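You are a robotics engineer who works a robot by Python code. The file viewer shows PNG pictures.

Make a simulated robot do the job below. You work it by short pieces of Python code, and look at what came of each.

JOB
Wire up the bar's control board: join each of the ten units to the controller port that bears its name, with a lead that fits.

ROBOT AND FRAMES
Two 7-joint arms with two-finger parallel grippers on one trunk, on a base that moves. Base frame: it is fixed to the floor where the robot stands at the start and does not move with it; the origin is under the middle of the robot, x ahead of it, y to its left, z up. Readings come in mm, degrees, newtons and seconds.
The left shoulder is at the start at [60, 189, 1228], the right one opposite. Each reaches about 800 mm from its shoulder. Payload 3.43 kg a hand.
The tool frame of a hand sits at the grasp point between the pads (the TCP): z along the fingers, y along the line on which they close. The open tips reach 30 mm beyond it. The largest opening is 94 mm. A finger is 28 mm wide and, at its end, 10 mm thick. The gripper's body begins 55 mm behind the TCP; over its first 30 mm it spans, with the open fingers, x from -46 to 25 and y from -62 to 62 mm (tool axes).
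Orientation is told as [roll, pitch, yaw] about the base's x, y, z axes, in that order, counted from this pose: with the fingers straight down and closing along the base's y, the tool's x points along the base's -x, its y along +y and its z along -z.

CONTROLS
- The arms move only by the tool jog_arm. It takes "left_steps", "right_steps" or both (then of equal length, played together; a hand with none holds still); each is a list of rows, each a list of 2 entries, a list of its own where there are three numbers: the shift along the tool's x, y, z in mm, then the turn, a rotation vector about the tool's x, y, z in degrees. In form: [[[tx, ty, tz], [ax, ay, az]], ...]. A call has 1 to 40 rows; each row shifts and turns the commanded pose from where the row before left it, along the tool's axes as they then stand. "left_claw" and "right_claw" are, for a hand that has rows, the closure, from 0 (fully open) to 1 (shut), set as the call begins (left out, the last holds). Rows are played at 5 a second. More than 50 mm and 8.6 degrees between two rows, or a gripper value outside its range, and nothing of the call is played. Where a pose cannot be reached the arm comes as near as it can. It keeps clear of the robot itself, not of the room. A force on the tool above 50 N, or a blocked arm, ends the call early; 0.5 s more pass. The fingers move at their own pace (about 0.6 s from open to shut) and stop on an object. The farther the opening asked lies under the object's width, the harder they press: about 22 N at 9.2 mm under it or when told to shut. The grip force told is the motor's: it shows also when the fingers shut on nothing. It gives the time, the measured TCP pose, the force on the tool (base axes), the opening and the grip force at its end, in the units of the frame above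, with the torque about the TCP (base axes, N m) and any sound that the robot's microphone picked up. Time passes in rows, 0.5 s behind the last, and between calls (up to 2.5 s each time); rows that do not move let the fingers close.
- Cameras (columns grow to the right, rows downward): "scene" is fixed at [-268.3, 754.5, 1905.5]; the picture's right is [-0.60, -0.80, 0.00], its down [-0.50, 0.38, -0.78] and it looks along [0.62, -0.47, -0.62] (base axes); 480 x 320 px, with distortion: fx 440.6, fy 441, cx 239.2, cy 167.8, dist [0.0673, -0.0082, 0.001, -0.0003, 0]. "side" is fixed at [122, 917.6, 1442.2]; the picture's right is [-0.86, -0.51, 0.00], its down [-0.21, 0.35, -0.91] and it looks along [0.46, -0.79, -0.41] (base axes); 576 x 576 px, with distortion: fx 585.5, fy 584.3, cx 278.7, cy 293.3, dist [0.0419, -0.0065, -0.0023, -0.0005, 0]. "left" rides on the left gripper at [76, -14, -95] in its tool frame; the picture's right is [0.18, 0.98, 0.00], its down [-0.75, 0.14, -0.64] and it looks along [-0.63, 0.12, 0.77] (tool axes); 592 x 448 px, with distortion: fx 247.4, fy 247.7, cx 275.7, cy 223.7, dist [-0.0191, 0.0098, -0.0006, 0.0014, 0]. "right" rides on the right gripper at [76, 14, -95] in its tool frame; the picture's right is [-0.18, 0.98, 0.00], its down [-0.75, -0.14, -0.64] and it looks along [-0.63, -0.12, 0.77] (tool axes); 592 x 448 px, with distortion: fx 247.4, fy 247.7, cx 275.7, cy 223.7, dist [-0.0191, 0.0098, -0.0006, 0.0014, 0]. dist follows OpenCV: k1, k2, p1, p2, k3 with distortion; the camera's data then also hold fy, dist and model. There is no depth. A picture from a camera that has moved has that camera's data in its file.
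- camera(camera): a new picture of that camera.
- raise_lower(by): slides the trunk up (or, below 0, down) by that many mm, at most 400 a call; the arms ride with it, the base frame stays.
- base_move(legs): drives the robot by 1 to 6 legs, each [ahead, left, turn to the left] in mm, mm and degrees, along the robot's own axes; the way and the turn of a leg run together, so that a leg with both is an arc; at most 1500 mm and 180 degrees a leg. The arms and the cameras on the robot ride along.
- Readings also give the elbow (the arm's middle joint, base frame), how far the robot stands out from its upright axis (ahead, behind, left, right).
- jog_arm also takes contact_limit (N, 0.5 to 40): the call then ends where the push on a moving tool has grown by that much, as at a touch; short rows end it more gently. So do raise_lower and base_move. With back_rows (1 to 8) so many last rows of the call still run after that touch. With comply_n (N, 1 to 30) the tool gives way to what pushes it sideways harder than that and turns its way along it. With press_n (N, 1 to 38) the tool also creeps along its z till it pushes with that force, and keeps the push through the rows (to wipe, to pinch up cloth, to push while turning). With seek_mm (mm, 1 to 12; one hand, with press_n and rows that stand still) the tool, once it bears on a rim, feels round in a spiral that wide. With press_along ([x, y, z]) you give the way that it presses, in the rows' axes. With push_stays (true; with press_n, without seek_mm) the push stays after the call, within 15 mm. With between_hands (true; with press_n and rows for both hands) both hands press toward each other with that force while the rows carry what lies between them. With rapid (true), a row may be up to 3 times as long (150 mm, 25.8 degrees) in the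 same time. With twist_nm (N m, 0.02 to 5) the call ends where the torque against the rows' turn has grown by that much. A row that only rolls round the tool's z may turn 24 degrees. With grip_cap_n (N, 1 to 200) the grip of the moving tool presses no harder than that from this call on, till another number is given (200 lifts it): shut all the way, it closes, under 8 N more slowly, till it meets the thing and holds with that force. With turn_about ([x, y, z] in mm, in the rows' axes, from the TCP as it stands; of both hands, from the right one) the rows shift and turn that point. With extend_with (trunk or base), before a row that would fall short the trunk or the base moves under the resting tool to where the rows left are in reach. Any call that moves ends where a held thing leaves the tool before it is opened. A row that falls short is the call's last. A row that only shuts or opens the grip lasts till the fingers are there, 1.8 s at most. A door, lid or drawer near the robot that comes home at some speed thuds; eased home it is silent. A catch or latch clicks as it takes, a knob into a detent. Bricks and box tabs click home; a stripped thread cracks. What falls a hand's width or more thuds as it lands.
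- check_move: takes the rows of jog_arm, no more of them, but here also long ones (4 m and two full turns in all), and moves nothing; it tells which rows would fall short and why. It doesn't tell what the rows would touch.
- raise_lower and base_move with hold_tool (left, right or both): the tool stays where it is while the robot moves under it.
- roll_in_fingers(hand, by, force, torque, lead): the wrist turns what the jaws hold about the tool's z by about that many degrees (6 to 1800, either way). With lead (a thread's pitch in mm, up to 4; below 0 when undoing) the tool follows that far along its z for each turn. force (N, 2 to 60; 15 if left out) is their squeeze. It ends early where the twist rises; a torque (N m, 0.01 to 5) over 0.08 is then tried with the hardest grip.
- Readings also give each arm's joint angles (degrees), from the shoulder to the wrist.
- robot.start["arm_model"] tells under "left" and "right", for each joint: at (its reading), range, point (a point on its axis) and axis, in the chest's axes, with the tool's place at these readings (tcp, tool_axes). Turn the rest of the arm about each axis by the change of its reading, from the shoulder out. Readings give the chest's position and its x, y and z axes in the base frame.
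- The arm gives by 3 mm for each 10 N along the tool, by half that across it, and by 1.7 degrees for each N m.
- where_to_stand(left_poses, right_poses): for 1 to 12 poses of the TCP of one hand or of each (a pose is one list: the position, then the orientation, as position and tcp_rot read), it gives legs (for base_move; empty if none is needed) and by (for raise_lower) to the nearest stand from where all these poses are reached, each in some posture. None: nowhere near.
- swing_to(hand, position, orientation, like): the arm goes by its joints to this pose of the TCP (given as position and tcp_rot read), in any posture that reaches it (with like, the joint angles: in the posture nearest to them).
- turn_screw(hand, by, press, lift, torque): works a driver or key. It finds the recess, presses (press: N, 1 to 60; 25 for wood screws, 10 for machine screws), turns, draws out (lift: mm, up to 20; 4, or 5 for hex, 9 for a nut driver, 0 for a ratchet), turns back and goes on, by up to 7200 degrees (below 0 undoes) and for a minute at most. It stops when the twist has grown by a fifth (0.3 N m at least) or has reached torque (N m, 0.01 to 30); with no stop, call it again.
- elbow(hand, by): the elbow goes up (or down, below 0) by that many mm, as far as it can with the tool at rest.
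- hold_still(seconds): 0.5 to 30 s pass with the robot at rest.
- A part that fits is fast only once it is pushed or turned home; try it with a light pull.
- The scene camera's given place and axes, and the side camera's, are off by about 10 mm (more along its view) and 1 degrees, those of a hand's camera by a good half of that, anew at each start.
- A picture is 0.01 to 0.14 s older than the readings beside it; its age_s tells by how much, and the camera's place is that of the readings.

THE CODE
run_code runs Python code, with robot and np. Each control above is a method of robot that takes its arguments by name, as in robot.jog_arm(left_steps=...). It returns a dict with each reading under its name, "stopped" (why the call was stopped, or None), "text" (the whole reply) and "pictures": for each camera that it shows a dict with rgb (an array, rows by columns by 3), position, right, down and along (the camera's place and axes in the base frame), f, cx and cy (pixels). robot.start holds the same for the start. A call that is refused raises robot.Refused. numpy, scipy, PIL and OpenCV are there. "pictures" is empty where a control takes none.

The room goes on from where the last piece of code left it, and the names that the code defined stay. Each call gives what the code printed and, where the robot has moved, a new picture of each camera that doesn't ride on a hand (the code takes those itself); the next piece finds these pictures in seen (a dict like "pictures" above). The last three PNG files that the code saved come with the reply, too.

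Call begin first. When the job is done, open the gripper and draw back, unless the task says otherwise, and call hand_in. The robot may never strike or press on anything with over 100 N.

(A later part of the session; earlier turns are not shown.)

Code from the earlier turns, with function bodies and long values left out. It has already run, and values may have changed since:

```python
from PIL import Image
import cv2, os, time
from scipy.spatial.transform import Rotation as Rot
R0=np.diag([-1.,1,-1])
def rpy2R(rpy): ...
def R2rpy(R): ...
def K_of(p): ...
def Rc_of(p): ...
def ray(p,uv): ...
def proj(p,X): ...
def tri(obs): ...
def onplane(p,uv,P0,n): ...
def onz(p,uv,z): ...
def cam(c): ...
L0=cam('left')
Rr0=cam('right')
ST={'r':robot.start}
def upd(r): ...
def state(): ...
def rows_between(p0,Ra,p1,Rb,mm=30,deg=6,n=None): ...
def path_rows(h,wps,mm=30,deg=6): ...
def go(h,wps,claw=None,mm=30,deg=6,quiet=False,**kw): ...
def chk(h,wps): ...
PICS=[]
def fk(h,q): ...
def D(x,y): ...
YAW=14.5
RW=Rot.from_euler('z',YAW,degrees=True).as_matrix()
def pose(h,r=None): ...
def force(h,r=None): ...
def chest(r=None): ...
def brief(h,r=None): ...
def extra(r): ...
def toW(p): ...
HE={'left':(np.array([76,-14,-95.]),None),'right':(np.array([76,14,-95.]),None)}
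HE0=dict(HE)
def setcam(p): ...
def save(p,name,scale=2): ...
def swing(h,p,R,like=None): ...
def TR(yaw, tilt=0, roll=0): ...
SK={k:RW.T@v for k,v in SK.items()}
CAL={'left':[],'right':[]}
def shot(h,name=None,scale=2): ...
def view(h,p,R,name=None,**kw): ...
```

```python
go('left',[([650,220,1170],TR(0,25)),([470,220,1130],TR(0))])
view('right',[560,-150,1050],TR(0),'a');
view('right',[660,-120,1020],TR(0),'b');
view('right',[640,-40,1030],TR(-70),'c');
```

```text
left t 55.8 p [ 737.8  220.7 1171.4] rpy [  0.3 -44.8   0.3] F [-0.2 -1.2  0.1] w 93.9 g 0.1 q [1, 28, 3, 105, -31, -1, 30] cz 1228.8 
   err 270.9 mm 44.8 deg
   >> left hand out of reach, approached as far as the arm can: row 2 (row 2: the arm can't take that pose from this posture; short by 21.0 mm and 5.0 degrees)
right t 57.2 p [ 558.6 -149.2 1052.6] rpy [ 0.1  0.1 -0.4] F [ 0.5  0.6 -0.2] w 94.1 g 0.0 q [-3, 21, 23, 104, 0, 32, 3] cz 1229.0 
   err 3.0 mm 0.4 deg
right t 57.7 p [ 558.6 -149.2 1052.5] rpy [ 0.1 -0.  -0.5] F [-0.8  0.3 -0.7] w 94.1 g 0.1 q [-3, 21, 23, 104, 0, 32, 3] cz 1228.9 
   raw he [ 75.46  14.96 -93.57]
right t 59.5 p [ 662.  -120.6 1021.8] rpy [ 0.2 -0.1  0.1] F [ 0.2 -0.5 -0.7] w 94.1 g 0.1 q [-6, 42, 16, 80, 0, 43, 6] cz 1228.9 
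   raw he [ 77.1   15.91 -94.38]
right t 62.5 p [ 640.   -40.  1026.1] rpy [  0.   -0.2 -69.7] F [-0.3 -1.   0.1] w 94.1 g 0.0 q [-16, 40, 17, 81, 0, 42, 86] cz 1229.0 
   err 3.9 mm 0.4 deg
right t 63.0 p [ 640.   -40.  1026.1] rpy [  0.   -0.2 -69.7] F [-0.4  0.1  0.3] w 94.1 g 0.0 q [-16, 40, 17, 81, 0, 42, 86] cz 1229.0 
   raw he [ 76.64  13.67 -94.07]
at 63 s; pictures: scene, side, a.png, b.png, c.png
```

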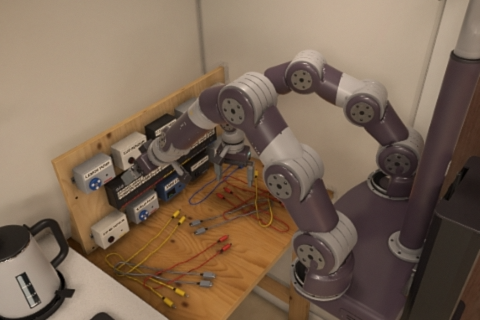

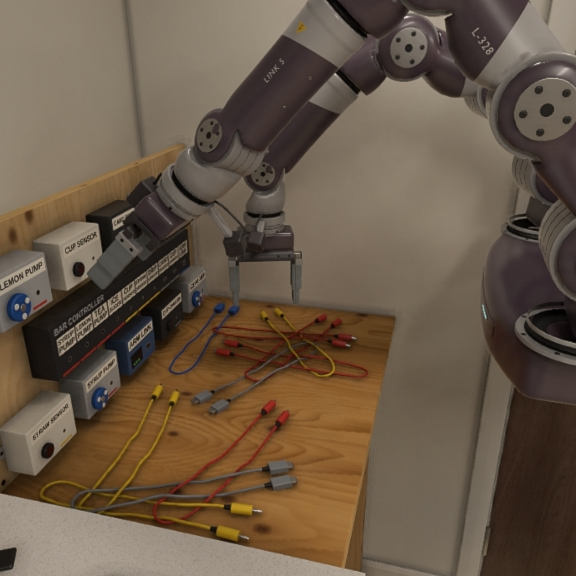

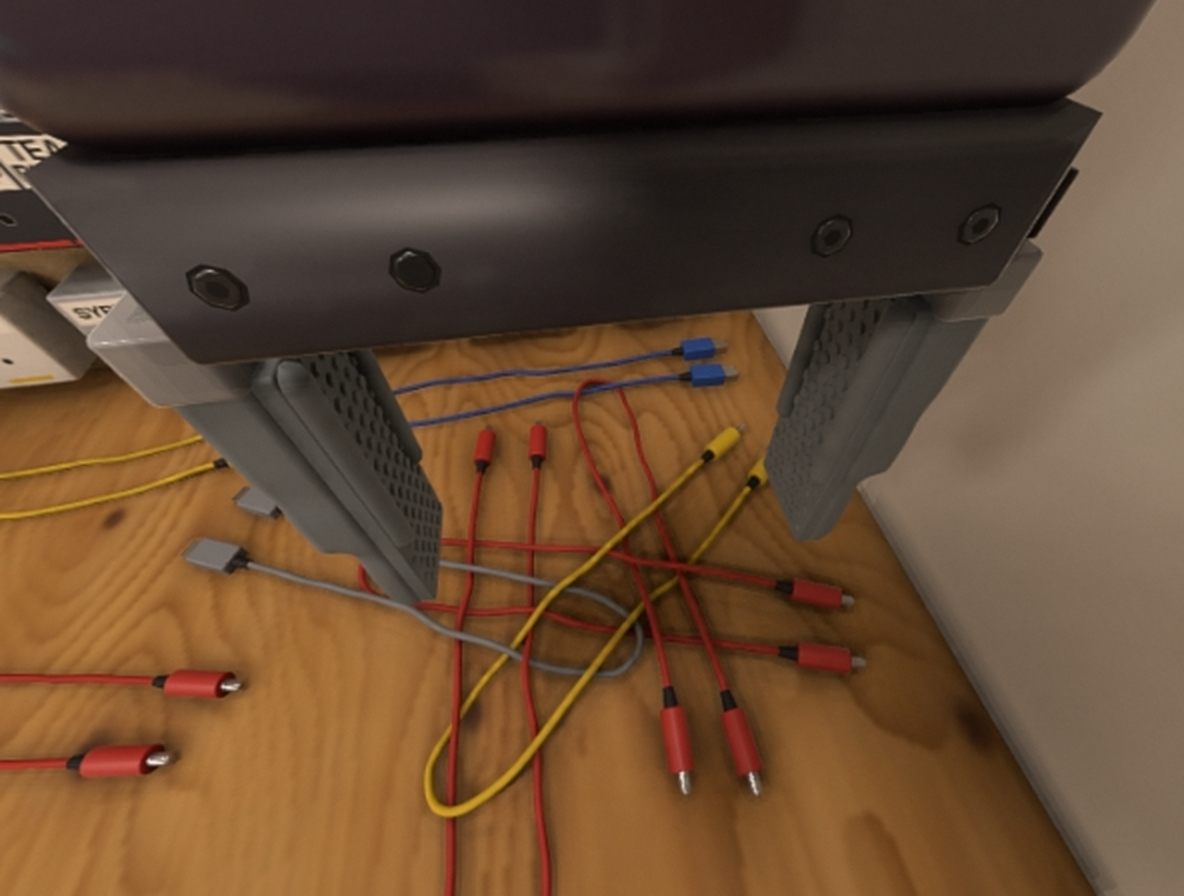

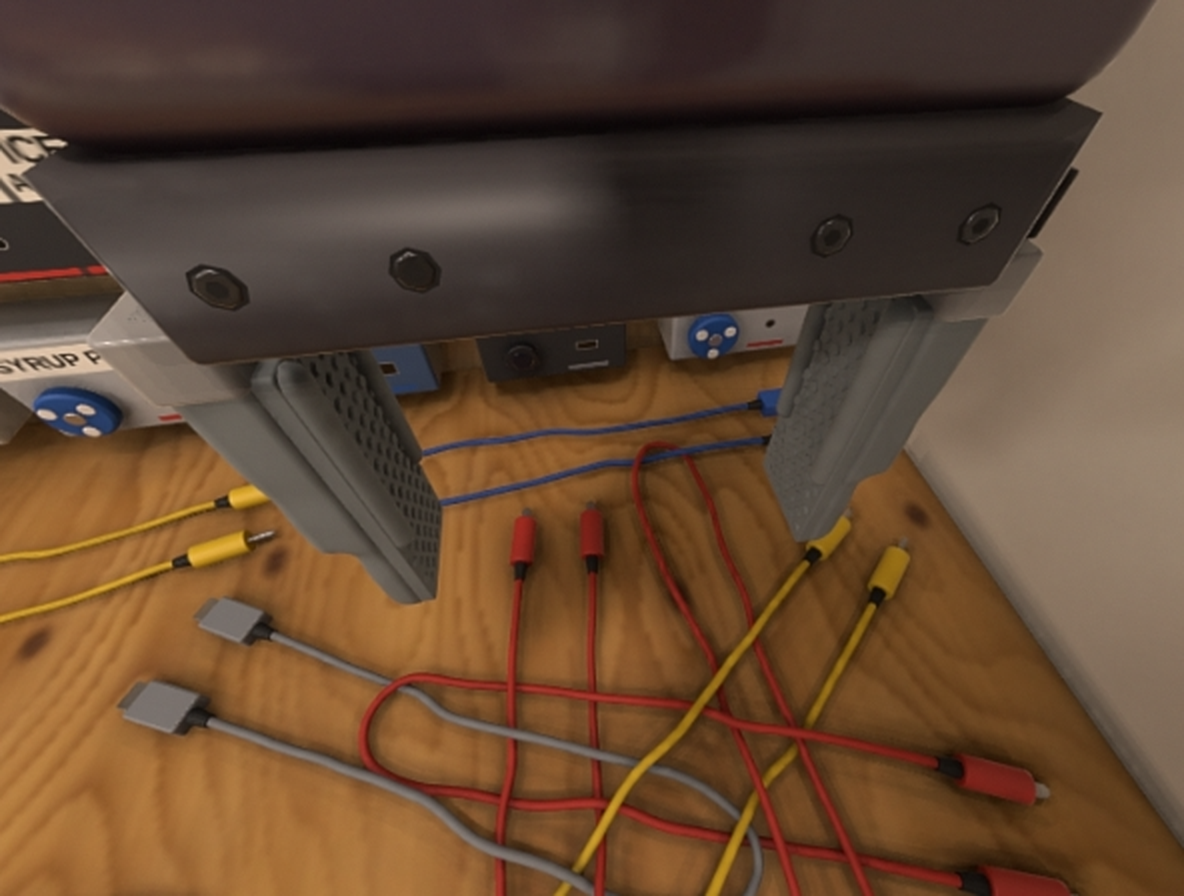

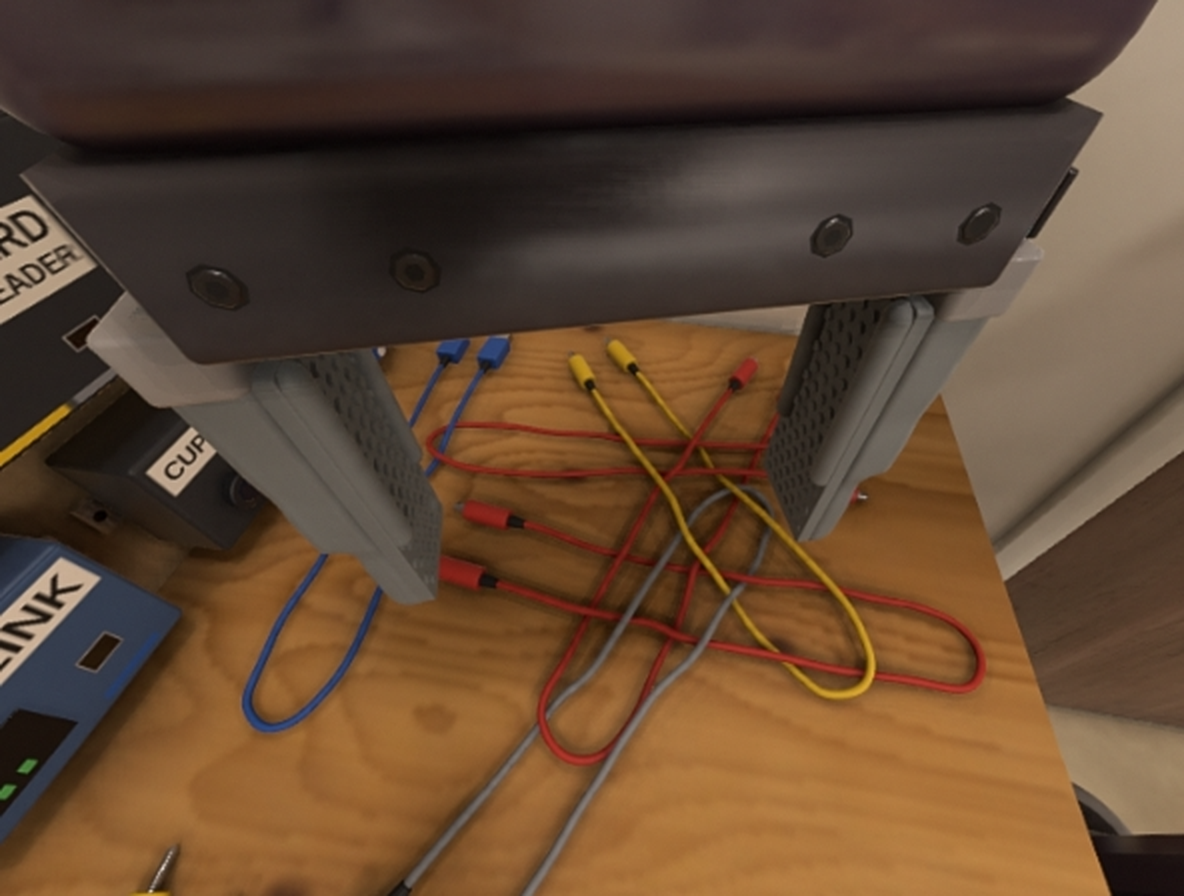

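```python
class Fail(Exception): pass
def go(h,wps,claw=None,mm=30,deg=6,quiet=False,check=True,ok_stop=False,**kw):
    rows,p,R=path_rows(h,wps,mm,deg)
    if check and len(rows)<=40:
        t=robot.check_move(**{h+'_steps':rows})['text']
        if 'every row is in reach' not in t: raise Fail('check: '+t)
    for i in range(0,len(rows),40):
        a={h+'_steps':rows[i:i+40]}
        if claw is not None: a[h+'_claw']=claw
        r=upd(robot.jog_arm(**a,**kw))
        if r['stopped'] or 'out of reach' in r['text']: break
    q,Q=pose(h);e=np.linalg.norm(q-p);ea=np.degrees(Rot.from_matrix(Q.T@R).magnitude())
    bad=bool(r['stopped']) or e>7 or ea>2 or 'out of reach' in r['text']
    if not quiet or bad: brief(h)
    extra(r)
    if bad and not ok_stop: raise Fail('err %.1f mm %.1f deg'%(e,ea))
    return r
swing('left',[480,220,1140],TR(0),like=[0,0,28,112,0,38,0])
view('right',[620,-100,1030],TR(60),'a');
view('right',[640,-100,1030],TR(125));
view('right',[690,-130,980],TR(20),'b');
view('right',[720,-130,1000],TR(0,20));
view('right',[720,-130,1100],TR(0,25),'c');
```

```text
left t 64.6 p [ 481.2  221.1 1139.4] rpy [-0.  -0.1 -0.1] F [-0.4  0.7  0.5] w 93.9 g 0.0 q [2, 1, 15, 122, 0, 41, -2] cz 1225.3 
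right t 69.9 p [ 619.5 -100.4 1031.8] rpy [ 0.2  0.3 60.1] F [ 0.1 -0.  -0.4] w 94.1 g 0.1 q [-9, 33, 20, 88, 0, 40, -51] cz 1221.7 
   raw he [ 75.3   14.36 -93.16]
right t 73.2 p [ 640.   -98.8 1029.2] rpy [ -0.2  -0.1 125. ] F [-0.3 -0.1  0. ] w 94.1 g 0.1 q [-9, 36, 18, 83, 0, 42, -116] cz 1221.7 
   raw he [ 76.95  14.82 -94.19]
right t 77.6 p [ 689.  -131.4  981.1] rpy [ 0.1  0.1 19.9] F [ 0.1 -0.3  0.5] w 94.1 g 0.1 q [-4, 51, 16, 69, 0, 45, -16] cz 1221.7 
   raw he [ 73.76  12.5  -94.05]
right t 79.5 p [ 720.2 -129.7  999.3] rpy [  0.3 -19.9   0.2] F [ 0.4 -0.1  0.2] w 94.1 g 0.0 q [-5, 41, 23, 78, -4, 19, 8] cz 1221.7 
   raw he [ 76.69  14.02 -93.52]
right t 81.4 p [ 719.8 -129.  1096.9] rpy [ -0.3 -25.1   0. ] F [-0.  -0.8 -0.5] w 94.1 g 0.1 q [-5, 28, 21, 84, -7, 23, 12] cz 1221.8 
   raw he [ 76.83  15.14 -94.38]
at 81 s; pictures: scene, side, a.png, b.png, c.png
```

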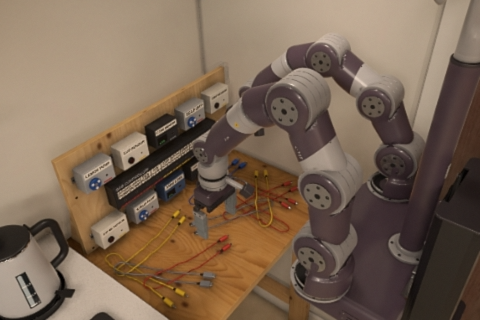

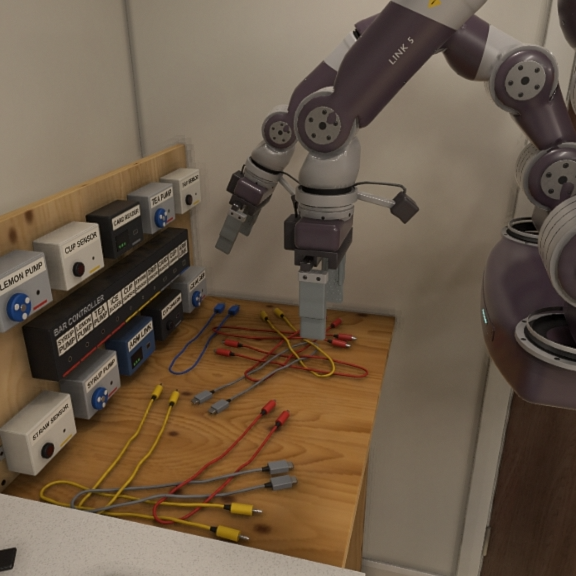

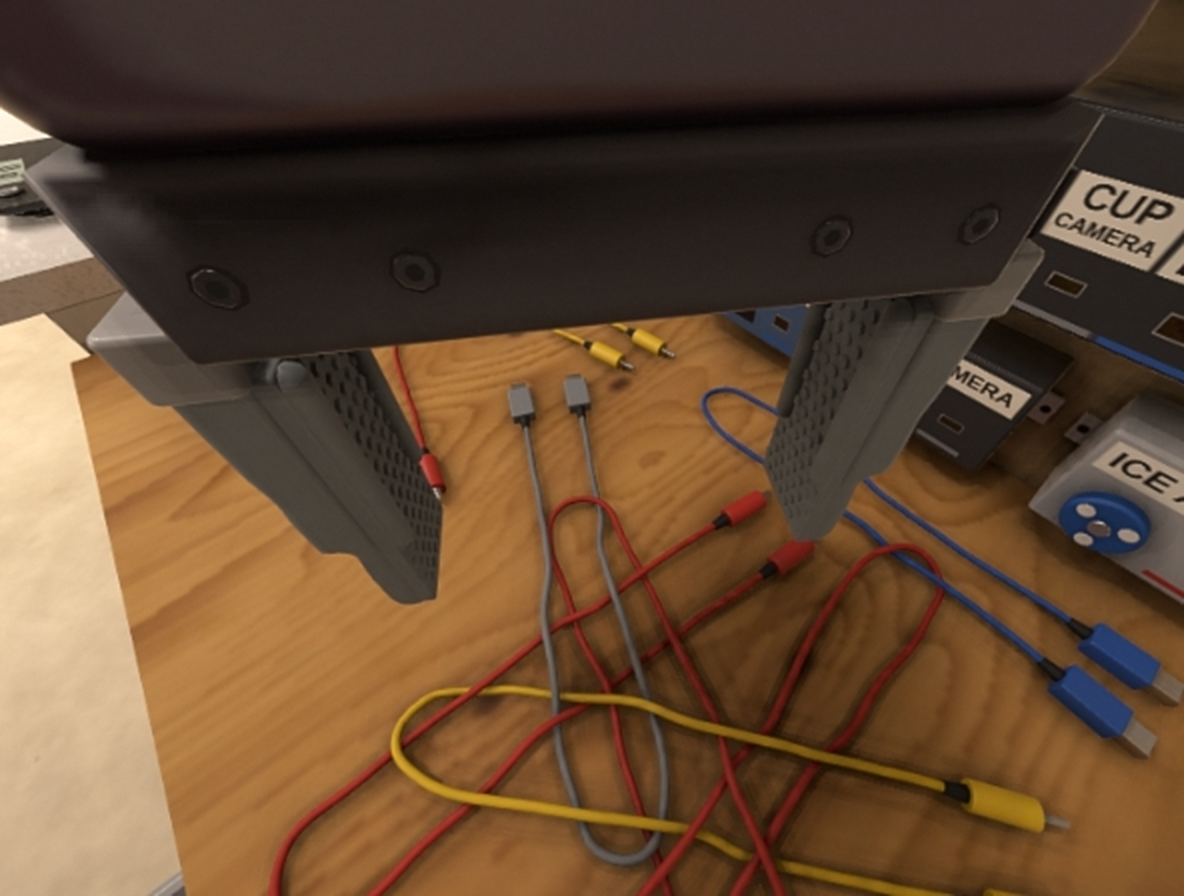

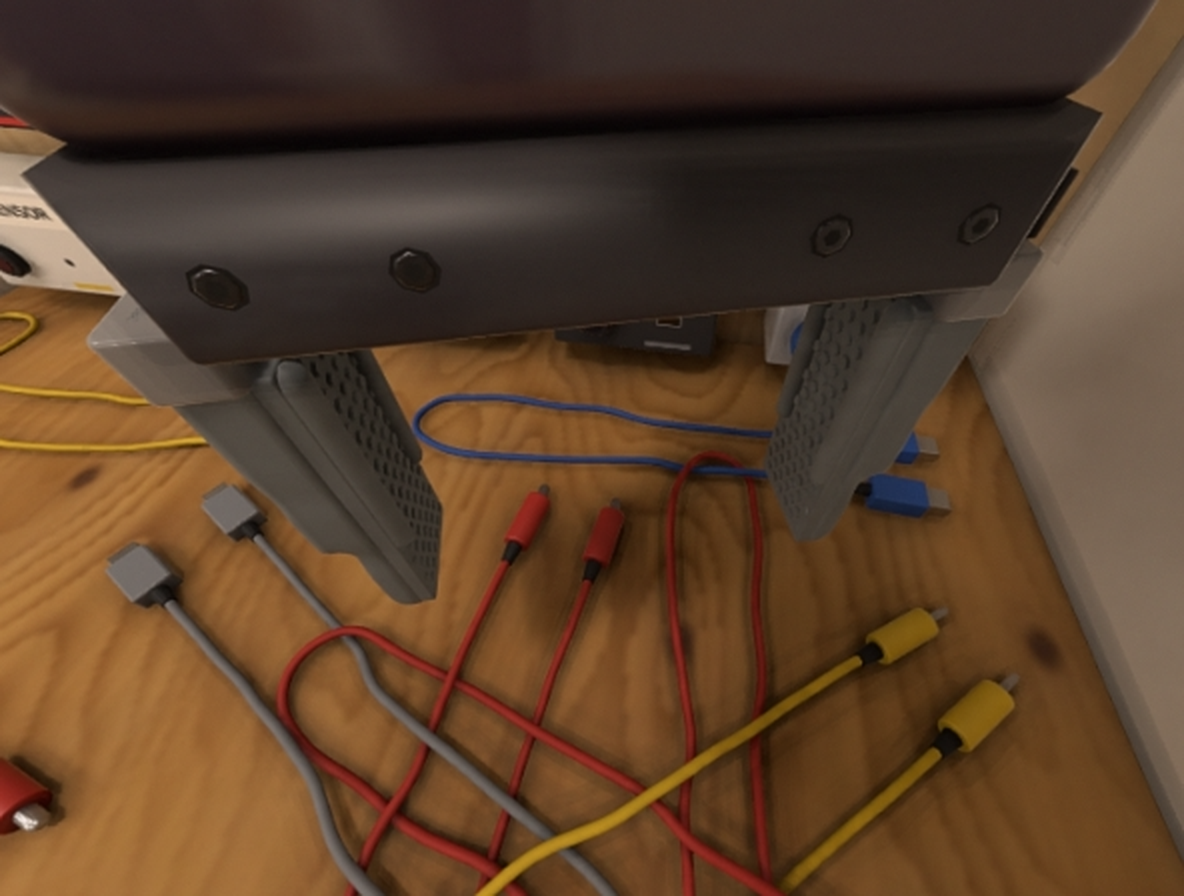

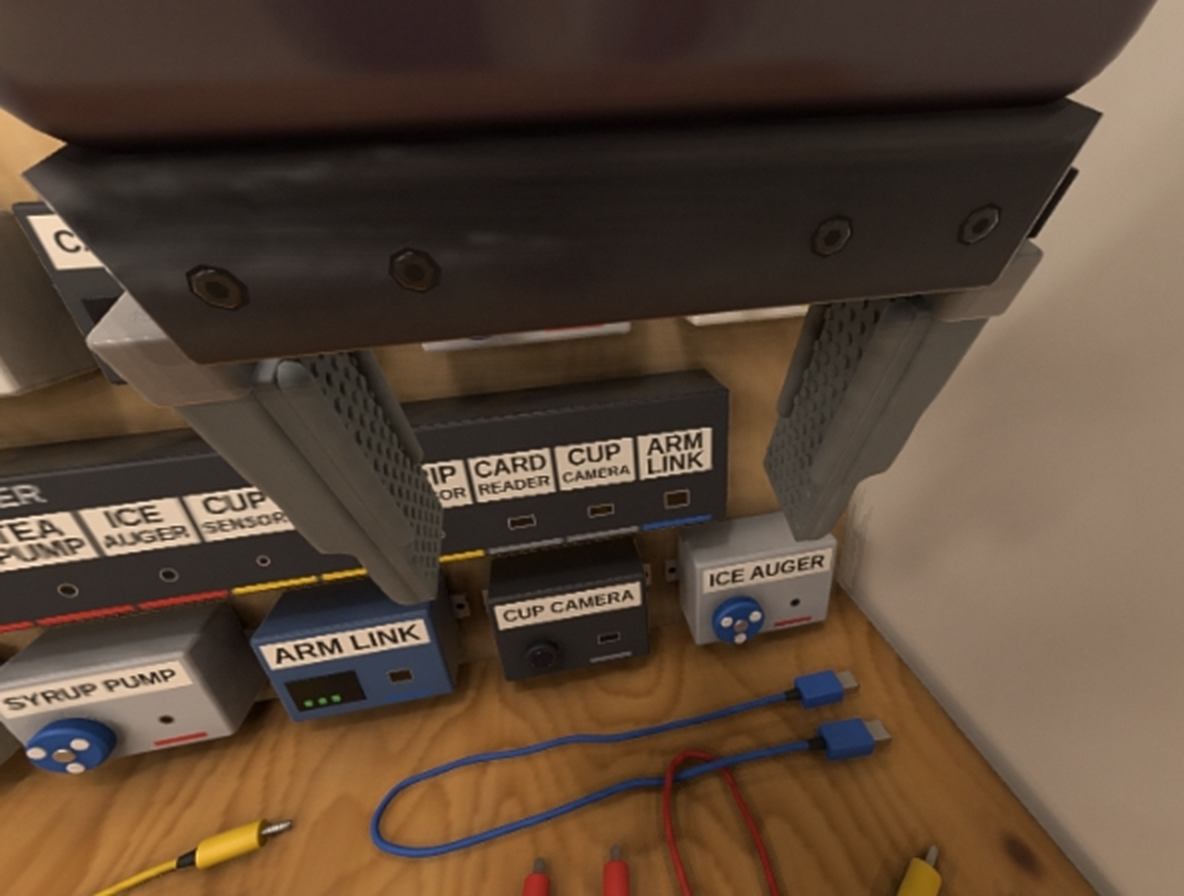

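```python
view('right',[765,-130,1150],TR(0,35),'a');
view('right',[770,-190,1060],TR(-5,35));
view('right',[790,-130,1030],TR(0,35),'b');
view('right',[770,0,1060],TR(10,40));
view('right',[780,-70,950],TR(0,30),'c');
```

```text
right t 82.8 p [ 766.4 -129.1 1151.2] rpy [ -0.  -35.3  -0.2] F [-0.1 -0.2 -0.3] w 94.1 g 0.1 q [-5, 28, 18, 79, -9, 20, 12] cz 1221.7 
   raw he [ 77.8   12.99 -96.01]
right t 84.7 p [ 769.  -192.8 1060.3] rpy [  0.2 -34.8  -4.8] F [-0.2 -0.6 -0.1] w 94.1 g 0.1 q [2, 36, 23, 78, -10, 8, 12] cz 1221.7 
   raw he [ 76.37  12.54 -95.29]
right t 86.3 p [ 789.6 -129.3 1033.6] rpy [ -0.  -35.2  -0.3] F [-0.4  0.1 -0.1] w 94.1 g 0.1 q [-5, 42, 25, 69, -18, 9, 22] cz 1221.7 
   raw he [ 76.66  14.21 -94.1 ]
right t 88.3 p [ 771.    -1.9 1055.5] rpy [ -0.3 -39.6  10.2] F [1.1 0.4 0.2] w 94.1 g 0.0 q [-18, 34, 38, 61, -34, 9, 40] cz 1221.7 
   raw he [ 76.45  15.82 -93.96]
right t 90.9 p [779.2 -66.8 950.4] rpy [ -0.  -30.4   0. ] F [ 0.1  0.5 -0.4] w 94.1 g 0.0 q [-12, 51, 32, 55, -26, 14, 36] cz 1221.7 
   raw he [ 75.24  13.81 -94.12]
at 91 s; pictures: scene, side, a.png, b.png, c.png
```

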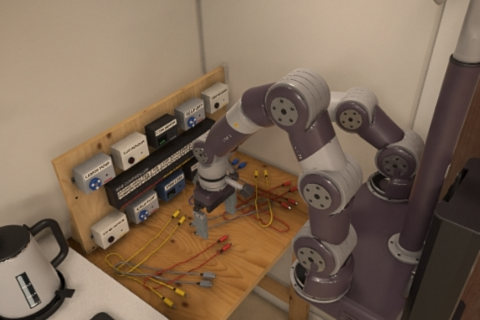

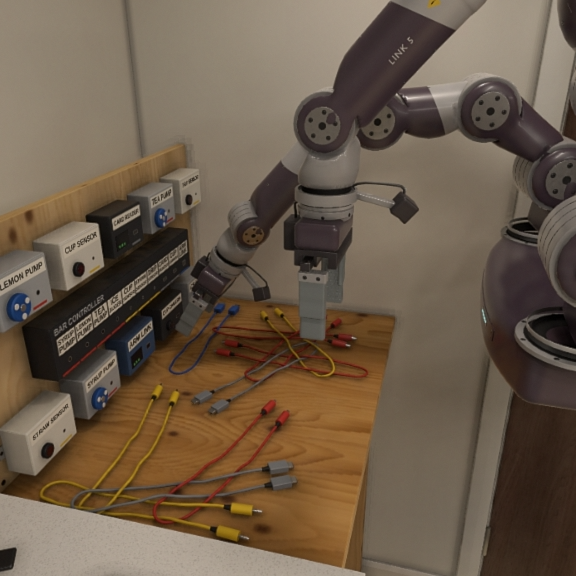

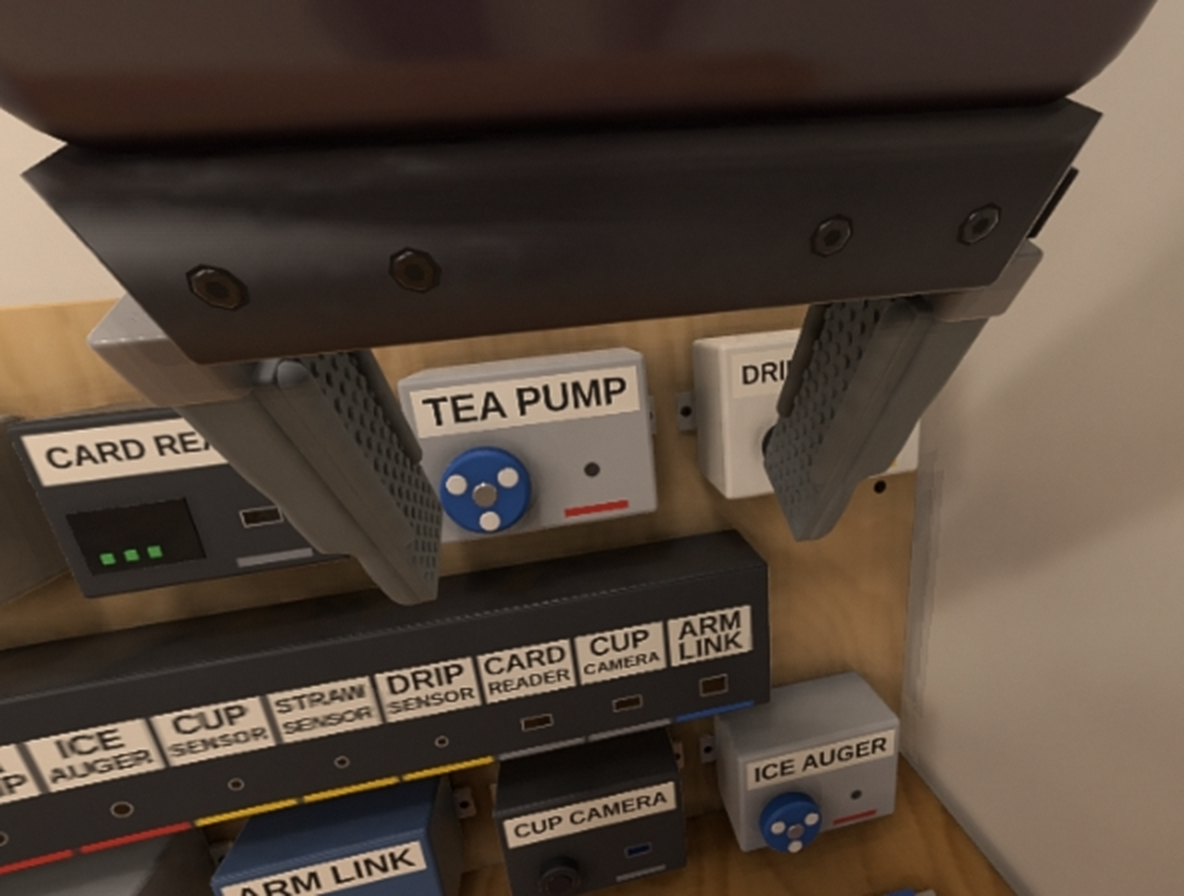

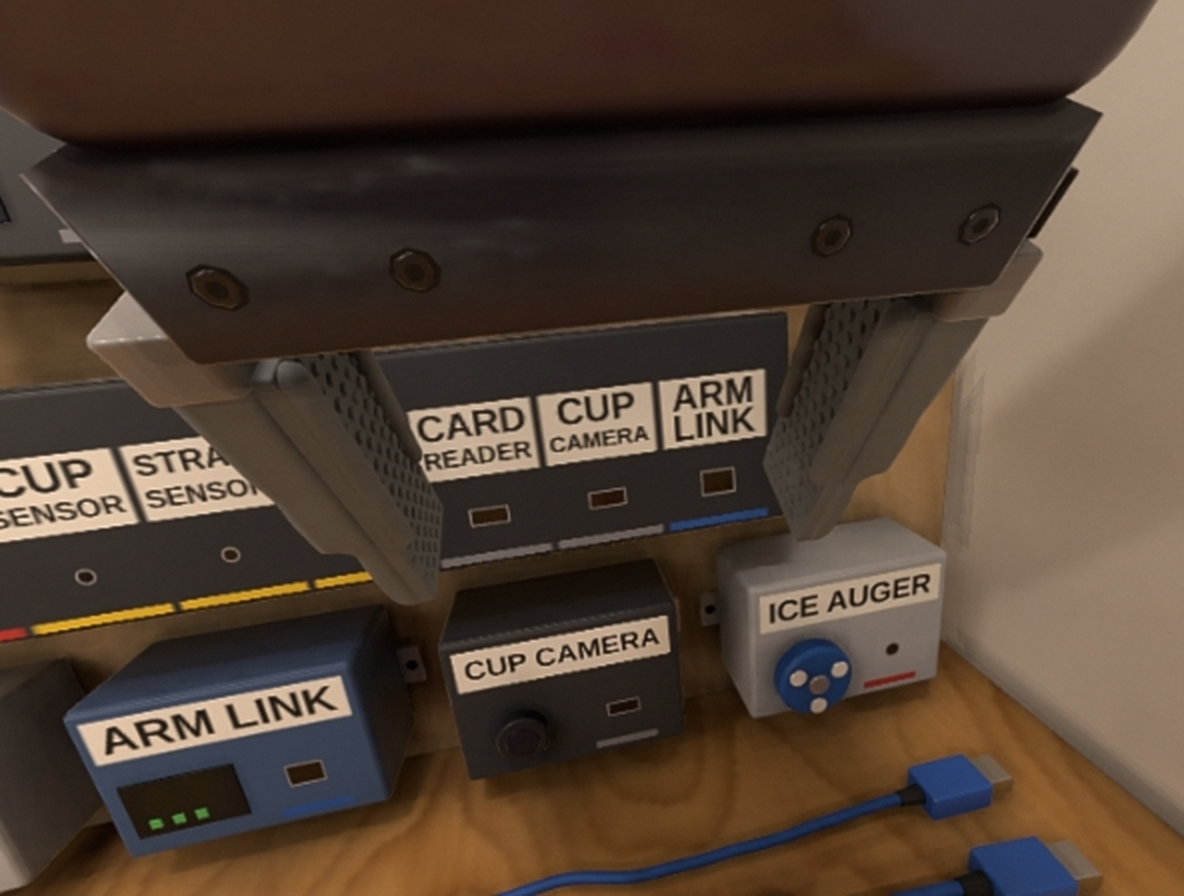

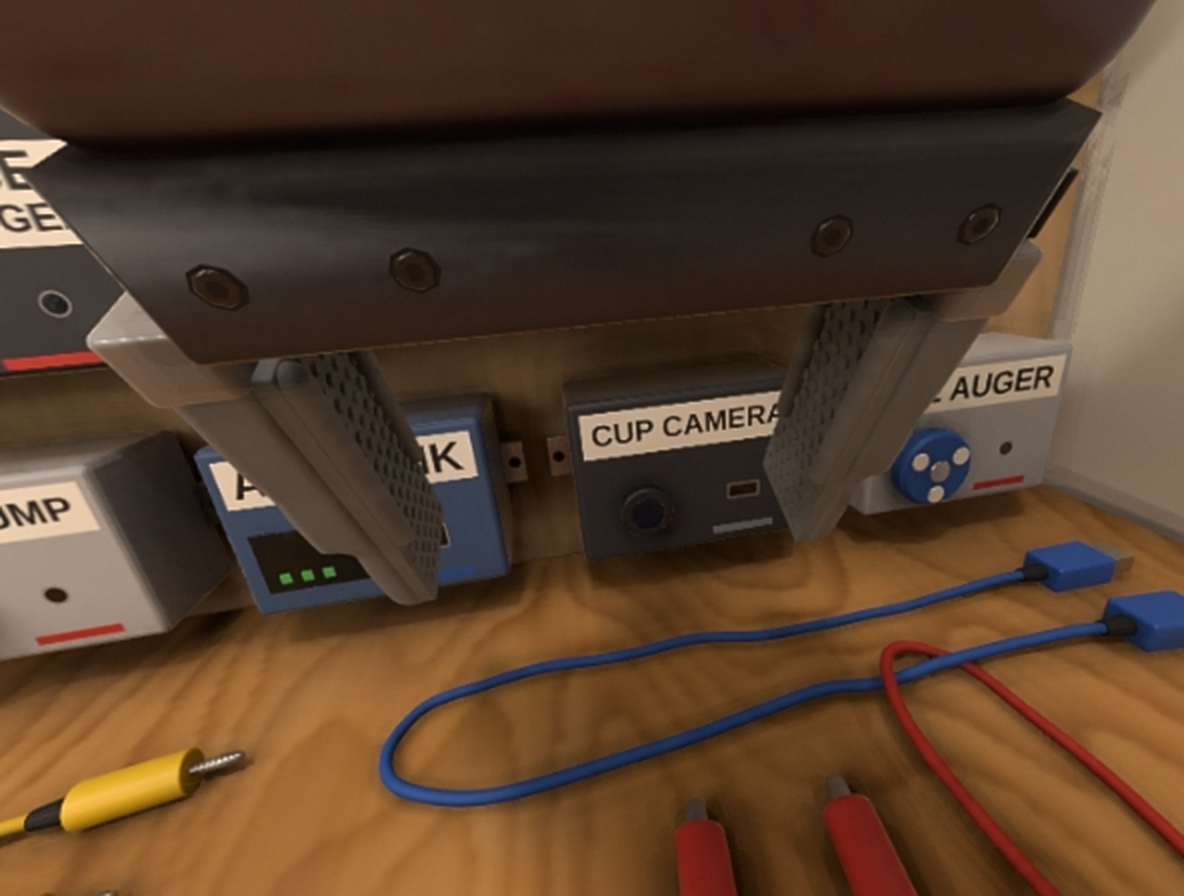

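```python
MP={'left':[(180,0),(1184,0),(1184,80),(1050,280),(1090,335),(1052,390),(1045,435),(955,500),(910,565),(880,570),(850,608),(808,608),(803,510),(818,470),(845,415),(500,378),(520,440),(526,490),(497,553),(468,553),(430,497),(410,490),(350,380),(310,325),(298,245),(312,225)],
'right':[(0,0),(1160,0),(1080,95),(1108,115),(1045,250),(1020,315),(990,325),(895,475),(862,485),(825,545),(790,545),(760,465),(775,400),(800,310),(380,355),(425,455),(447,505),(442,606),(395,608),(350,560),(320,557),(180,412),(150,408),(83,345),(120,290),(20,178),(55,143),(0,105)]}
MASK={}
for h in MP:
    m=np.full((448,592),255,np.uint8);cv2.fillPoly(m,[np.array([D(*q) for q in MP[h]]).round().astype(np.int32)],0);MASK[h]=cv2.erode(m,np.ones((5,5),np.uint8))
def fproj(p,X,pos=None,Rc=None):
    pos=p['position'] if pos is None else pos;Rc=Rc_of(p) if Rc is None else Rc
    Xc=(X-pos)@Rc;z=Xc[...,2];zz=np.where(z>1e-3,z,np.nan);x=Xc[...,0]/zz;y=Xc[...,1]/zz
    k1,k2,p1,p2,k3=p['dist'];r2=x*x+y*y;g=1+k1*r2+k2*r2*r2
    return np.stack([p['f']*(x*g+2*p1*x*y+p2*(r2+2*x*x))+p['cx'],p['fy']*(y*g+p1*(r2+2*y*y)+2*p2*x*y)+p['cy']],-1)
def grid(kind,lev,res,ext=None):
    if kind=='table':
        u0,u1,v0,v1=ext or (400,900,-360,400)
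        uu,vv=np.meshgrid(np.arange(u1,u0,-res),np.arange(v1,v0,-res),indexing='ij');return np.stack([uu,vv,np.full(uu.shape,float(lev))],-1)
    z0,z1,v0,v1=ext or (840,1200,-340,360)
    zz,vv=np.meshgrid(np.arange(z1,z0,-res),np.arange(v1,v0,-res),indexing='ij');return np.stack([np.full(zz.shape,float(lev)),vv,zz],-1)
def rectify(p,G,mask=True):
    uv=np.nan_to_num(fproj(p,G),nan=-99).clip(-99,2000).astype(np.float32)
    im=cv2.remap(p['rgb'],uv[...,0],uv[...,1],cv2.INTER_CUBIC)
    M=MASK[p['name']] if (mask and p['name'] in MASK) else np.full(p['rgb'].shape[:2],255,np.uint8)
    m=cv2.remap(M,uv[...,0],uv[...,1],cv2.INTER_NEAREST)
    return im,m>0,uv
ZT=843.;UF=869.
VIEWS=CAL['left']+CAL['right']
def build_tracks(views,search=14,res=1.0):
    tracks=[]
    for kind,lev in(('table',ZT),('board',UF)):
        G=grid(kind,lev,res);RI=[]
        for p in views:
            im,m,uv=rectify(p,G)
            gy,gx=np.gradient(uv[...,0]);hy,hx=np.gradient(uv[...,1])
            a=gx*gx+hx*hx;b=gx*gy+hx*hy;c=gy*gy+hy*hy;smin=np.sqrt(np.maximum((a+c)/2-np.sqrt(((a-c)/2)**2+b*b),0))/res
            m&=smin>0.42
            if kind=='table': m&=(G[...,0]<850)&(G[...,0]>430)&(G[...,1]>-310)&(G[...,1]<340)
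            g=cv2.GaussianBlur(cv2.cvtColor(im,cv2.COLOR_RGB2GRAY).astype(np.float32),(0,0),0.8)
            if kind=='table':
                hsv=cv2.cvtColor(im,cv2.COLOR_RGB2HSV);wood=(hsv[...,0]>7)&(hsv[...,0]<18)&(hsv[...,1]>110)
                good=m&wood
            else:
                Z=G[...,2];good=m&(((Z>872)&(Z<930))|((Z>972)&(Z<1040))|((Z>1092)&(Z<1152)))
                hsv=cv2.cvtColor(im,cv2.COLOR_RGB2HSV)
            RI.append((g,m,good,smin))
        W=12 if kind=='table' else 8
        taken=np.zeros(G.shape[:2],np.uint8)
        for i,(g,m,good,smin) in enumerate(RI):
            ok=cv2.erode(good.astype(np.uint8),np.ones((2*W+1,2*W+1),np.uint8))&(smin>0.6)&(taken==0)
            if ok.sum()==0: continue
            cs=cv2.goodFeaturesToTrack(g,60,0.05,14,mask=ok.astype(np.uint8),blockSize=9)
            if cs is None: continue
            for x,y in cs.reshape(-1,2).astype(int):
                T=g[y-W:y+W+1,x-W:x+W+1];tr=[(i,fproj(views[i],G[y,x]))]
                for j,(g2,m2,good2,s2) in enumerate(RI):
                    if j==i or y-W-search<0 or x-W-search<0 or y+W+search+1>g.shape[0] or x+W+search+1>g.shape[1]: continue
                    if not m2[y,x]: continue
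                    cc=cv2.matchTemplate(g2[y-W-search:y+W+search+1,x-W-search:x+W+search+1],T,cv2.TM_CCOEFF_NORMED)
                    _,mx,_,(a,b)=cv2.minMaxLoc(cc)
                    if mx<0.88 or a in(0,2*search) or b in(0,2*search): continue
                    yy,xx=y+b-search,x+a-search
                    if not m2[yy-W:yy+W+1,xx-W:xx+W+1].all(): continue
                    da=0.5*(cc[b,a-1]-cc[b,a+1])/(cc[b,a-1]-2*mx+cc[b,a+1]);db=0.5*(cc[b-1,a]-cc[b+1,a])/(cc[b-1,a]-2*mx+cc[b+1,a])
                    X=G[yy,xx]+da*(G[0,1]-G[0,0])+db*(G[1,0]-G[0,0])
                    tr.append((j,fproj(views[j],X)))
                if len(tr)>=3:
                    tracks.append((kind,G[y,x].copy(),tr));cv2.circle(taken,(int(x),int(y)),10,1,-1)
    return tracks
t0=time.time();TRK=build_tracks(VIEWS);print(time.time()-t0,len(VIEWS),[sum(t[0]==k for t in TRK) for k in('table','board')],np.bincount([o[0] for t in TRK for o in t[2]]))
```

```text
2.8622145652770996 26 [261, 199] [ 89  62  80  98  98  73  90 124  75 107 100  99  56  75  56  96 119 127  62  76  96  48  36  54  64  44]
at 91 s; pictures: none, as the robot has not moved
```

```python
from scipy.sparse import lil_matrix
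def nomHE(h):
    s=-1 if h=='left' else 1
    return np.array([76,14.*s,-95])
def BA(views,tracks,use='tcp',sp=0.8,sr=0.15,verbose=True):
    nv=len(views);npt=len(tracks)
    vi=np.array([o[0] for t in tracks for o in t[2]]);pi=np.array([k for k,t in enumerate(tracks) for o in t[2]]);uv=np.array([o[1] for t in tracks for o in t[2]])
    hi=np.array([0 if p['name']=='left' else 1 for p in views])
    TP=np.array([p['tp'] for p in views]);TRm=np.array([p['tR'] for p in views])
    if use=='raw':
        for k,p in enumerate(views):
            if 'raw' in p:
                TRm[k]=p['raw'][1]@HE0[p['name']][1].T;TP[k]=p['raw'][0]-TRm[k]@nomHE(p['name'])
    kind=np.array([0 if t[0]=='table' else 1 for t in tracks])
    x0=np.r_[nomHE('left'),0,0,0,nomHE('right'),0,0,0,ZT,UF,0,np.zeros(6*nv),np.array([t[1] for t in tracks]).ravel()]
    def un(x):
        he=[(x[6*i:6*i+3],Rot.from_rotvec(np.radians(x[6*i+3:6*i+6])).as_matrix()@HE0[h][1]) for i,h in enumerate(('left','right'))]
        d=x[15:15+6*nv].reshape(nv,6);X=x[15+6*nv:].reshape(-1,3)
        Rt=Rot.from_rotvec(np.radians(d[:,3:])).as_matrix()@TRm;pt=TP+d[:,:3]
        pos=pt+np.einsum('nij,nj->ni',Rt,np.array([he[i][0] for i in hi]));Rc=Rt@np.array([he[i][1] for i in hi])
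        return he,d,X,pos,Rc
    def f(x):
        he,d,X,pos,Rc=un(x)
        Xc=np.einsum('ni,nij->nj',X[pi]-pos[vi],Rc[vi])
        r=(fproj(views[0],Xc,np.zeros(3),np.eye(3))-uv)/0.3
        pl=np.where(kind==0,X[:,2]-x[12],X[:,0]-x[13]-np.radians(x[14])*X[:,1])/0.5
        r=np.r_[r.ravel(),pl];r=np.sign(r)*np.sqrt(4*np.log1p(r*r/4))
        return np.r_[r,(d/np.array([sp]*3+[sr]*3)).ravel()]
    n=len(f(x0));S=lil_matrix((n,len(x0)),dtype=int)
    for k in range(len(vi)):
        for a in(2*k,2*k+1):
            S[a,6*hi[vi[k]]:6*hi[vi[k]]+6]=1;S[a,15+6*vi[k]:21+6*vi[k]]=1;S[a,15+6*nv+3*pi[k]:18+6*nv+3*pi[k]]=1
    o=2*len(vi)
    for k in range(npt): S[o+k,12:15]=1;S[o+k,15+6*nv+3*k:18+6*nv+3*k]=1
    o+=npt
    for k in range(6*nv): S[o+k,15+k]=1
    from scipy.optimize._numdiff import approx_derivative,group_columns
    from scipy.sparse.linalg import spsolve
    from scipy.sparse import identity,diags
    S=S.tocsr();grp=group_columns(S);x=x0.copy();lam=1e-4;c=(f(x)**2).sum()
    for it in range(60):
        J=approx_derivative(f,x,sparsity=(S,grp),abs_step=1e-4);H=(J.T@J).tocsc();g=J.T@f(x)
        while True:
            dx=-spsolve(H+lam*diags(H.diagonal()+1e-6),g);c2=(f(x+dx)**2).sum()
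            if c2<c or lam>1e3: break
            lam*=5
        x=x+dx;lam=max(lam/5,1e-9)
        if c-c2<0.01: break
        c=c2
    he,d,X,pos,Rc=un(x)
    Xc=np.einsum('ni,nij->nj',X[pi]-pos[vi],Rc[vi]);r=fproj(views[0],Xc,np.zeros(3),np.eye(3))-uv
    if verbose:
        print(use,'it',it,'cost',c,'med px',np.median(np.linalg.norm(r,axis=1)),'\n he',x[:12],'planes',x[12:15],'\n pose corr rms',np.sqrt((d**2).mean(0)))
    return dict(x=x,he=he,d=d,X=X,pos=pos,Rc=Rc)
t0=time.time();B1=BA(VIEWS,TRK,'tcp');B2=BA(VIEWS,TRK,'raw');print(time.time()-t0)
print(np.c_[B1['d'],B2['d']])
```

```text
tcp it 59 cost 5664.362894887855 med px 0.14980245785842347 
 he [  79.32   -9.83 -108.38   -0.91   -0.14    0.24   70.73    9.08  -91.08    0.41    0.6    -0.71] planes [850.56 857.77  -0.98] 
 pose corr rms [0.45 0.7  0.51 0.07 0.09 0.08]
raw it 59 cost 5662.045329276385 med px 0.14976763651438002 
 he [  79.3    -9.64 -106.74   -0.9    -0.19    0.27   70.93    9.15  -90.1     0.32    0.47   -0.61] planes [848.16 858.59  -0.96] 
 pose corr rms [0.52 0.57 0.65 0.06 0.08 0.08]
45.674132347106934
[[-0.05 -1.83  0.02 -0.01 -0.08  0.09 -0.19 -1.03 -0.08  0.02 -0.04  0.09]
 [-0.59 -0.5   0.62 -0.05 -0.06  0.07 -0.35  0.09  0.46 -0.06 -0.07  0.08]
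 [-0.27 -0.19 -0.24  0.01 -0.16 -0.02 -0.19  0.82 -0.4   0.08 -0.15 -0.02]
 [ 0.02  0.34 -0.07 -0.1  -0.13  0.04  0.09 -0.88  0.14 -0.15 -0.23  0.14]
 [ 0.05  0.31 -0.8   0.04 -0.04  0.09 -0.16 -0.45  0.23  0.08 -0.04 -0.04]
 [ 0.77  0.03  0.1  -0.04 -0.03  0.02 -0.22  0.72 -1.21 -0.01  0.07  0.1 ]
 [-0.1   0.05 -0.06  0.03 -0.03  0.16  0.43 -0.28  0.89 -0.   -0.05  0.08]
 [ 0.7  -0.42  0.58 -0.   -0.04 -0.07 -0.51  0.04  0.35 -0.02  0.04 -0.18]
 [ 0.25 -0.72  0.05 -0.   -0.09 -0.07  0.51 -0.19 -1.18  0.06 -0.02 -0.07]
 [ 0.24  1.08 -0.48  0.02  0.01 -0.1   0.5   0.35 -0.19 -0.   -0.06 -0.07]
 [ 0.07  1.1  -0.18 -0.05  0.05 -0.15 -0.25  0.22  0.31 -0.07  0.01 -0.06]
 [-0.01  0.77  0.87  0.04  0.14 -0.01 -0.73 -0.85  1.57 -0.07 -0.02 -0.15]
 [-0.61  0.06 -0.47  0.06  0.1  -0.12  0.27  0.33 -0.77  0.03  0.   -0.13]
 [ 0.48  0.74 -0.62  0.11 -0.05  0.13 -0.34 -0.15 -0.26  0.    0.05  0.03]
 [-0.57  0.4   0.15  0.01  0.08  0.09  1.12 -0.98  0.21 -0.1   0.02  0.09]
 [-0.7  -0.11 -0.12  0.15  0.01 -0.01  0.15 -0.29  0.03  0.12 -0.05  0.02]
 [-0.43  0.3  -0.55 -0.03 -0.07 -0.1  -0.4  -0.12  0.35 -0.01 -0.08 -0.07]
 [ 0.49 -0.76 -0.12 -0.01  0.19 -0.02  0.94  0.77 -0.22  0.04  0.1  -0.03]
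 [ 0.91  0.2   0.06  0.07 -0.01 -0.01 -0.52  1.07  0.24  0.04 -0.02  0.04]
 [-0.69  0.21 -0.16 -0.16 -0.09 -0.09 -0.76  0.57  0.14  0.   -0.03 -0.11]
 [ 0.07  0.31  1.29 -0.11 -0.11 -0.07  0.05 -0.23  1.06  0.03 -0.04  0.01]
 [-0.46 -1.    0.66 -0.04  0.03 -0.04  1.13  0.26  0.23 -0.   -0.03 -0.01]
 [ 0.11 -1.14 -0.48 -0.03 -0.01  0.    0.35  0.31 -1.38 -0.01 -0.02 -0.  ]
 [-0.19 -0.51 -0.71 -0.02  0.07 -0.01 -0.3  -0.4  -0.44  0.07 -0.04  0.01]
 [ 0.14  1.1   0.03  0.11 -0.08  0.08 -0.02 -0.34 -0.03 -0.06 -0.03  0.09]
 [ 0.39  0.17  0.63  0.    0.18 -0.06 -0.62  0.65 -0.04 -0.01  0.17 -0.08]]
at 91 s; pictures: none, as the robot has not moved
```

```python
go('right',[([720,-70,1020],TR(0,25)),([520,-20,1000],TR(0))],claw=0.0)
go('right',[([500,-10,900],TR(0))])
TOUCH={}
def touch_table(h,n=2):
    out=[]
    for k in range(n):
        p,R=pose(h)
        r=upd(robot.jog_arm(**{h+'_steps':[[(R.T@np.array([0,0,-1.0])).tolist(),[0,0,0]]]*(40 if k==0 else 15)},contact_limit=2.5));brief(h);extra(r)
        state();brief(h);out.append((pose(h)[0][2],force(h)[2]));pic=shot(h);CAL[h].append(pic)
        p,R=pose(h);go(h,[(p+[0,0,6],None)],quiet=True)
    return out
TOUCH['right']=touch_table('right');print(TOUCH)
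save(CAL['right'][-1],'a')
```

```text
right t 94.2 p [ 519.7  -22.1 1003.6] rpy [ 0.1  0.1 -0.1] F [ 0.   0.  -0.7] w 94.1 g 0.1 q [-24, 19, 37, 97, 0, 27, 24] cz 1223.0 
right t 95.4 p [501.9  -9.8 896.9] rpy [-0.   0.2 -0.1] F [0.7 0.1 0.2] w 94.1 g 0.1 q [-27, 34, 42, 91, 0, 13, 27] cz 1222.9 
right t 99.8 p [500.1  -8.6 883. ] rpy [ 0.1  0.1 -0.1] F [ 0.5 -0.1  0.7] w 94.1 g 0.1 q [-27, 36, 43, 89, 0, 12, 27] cz 1222.9 STOP: stopped in row 18 (right hand): the force on the tool changed by as much as was asked; the commanded pose now lies on the row's line, as far along as the tool got
   >> stopped in row 18 (right hand): the force on the tool changed by as much as was asked; the commanded pose now lies on the row's line, as far along as the tool got
right t 100.5 p [500.1  -8.6 883.1] rpy [ 0.1  0.1 -0. ] F [ 1.  -1.2  1.2] w 94.1 g 0.0 q [-27, 36, 43, 89, 1, 12, 27] cz 1222.9 
right t 103.2 p [500.9  -9.2 883.3] rpy [ 0.1  0.1 -0. ] F [-0.1  1.5 -0.3] w 94.1 g 0.0 q [-27, 36, 43, 89, 1, 12, 27] cz 1222.9 STOP: stopped in row 8 (right hand): the force on the tool changed by as much as was asked; the commanded pose now lies on the row's line, as far along as the tool got
   >> stopped in row 8 (right hand): the force on the tool changed by as much as was asked; the commanded pose now lies on the row's line, as far along as the tool got
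right t 103.9 p [500.9  -9.2 883.3] rpy [ 0.1  0.1 -0. ] F [0.1 0.2 0.1] w 94.1 g 0.0 q [-27, 36, 43, 89, 1, 12, 27] cz 1222.9 
{'right': [(np.float64(883.1), np.float64(1.2)), (np.float64(883.3), np.float64(0.1))]}
at 105 s; pictures: scene, side, a.png
```

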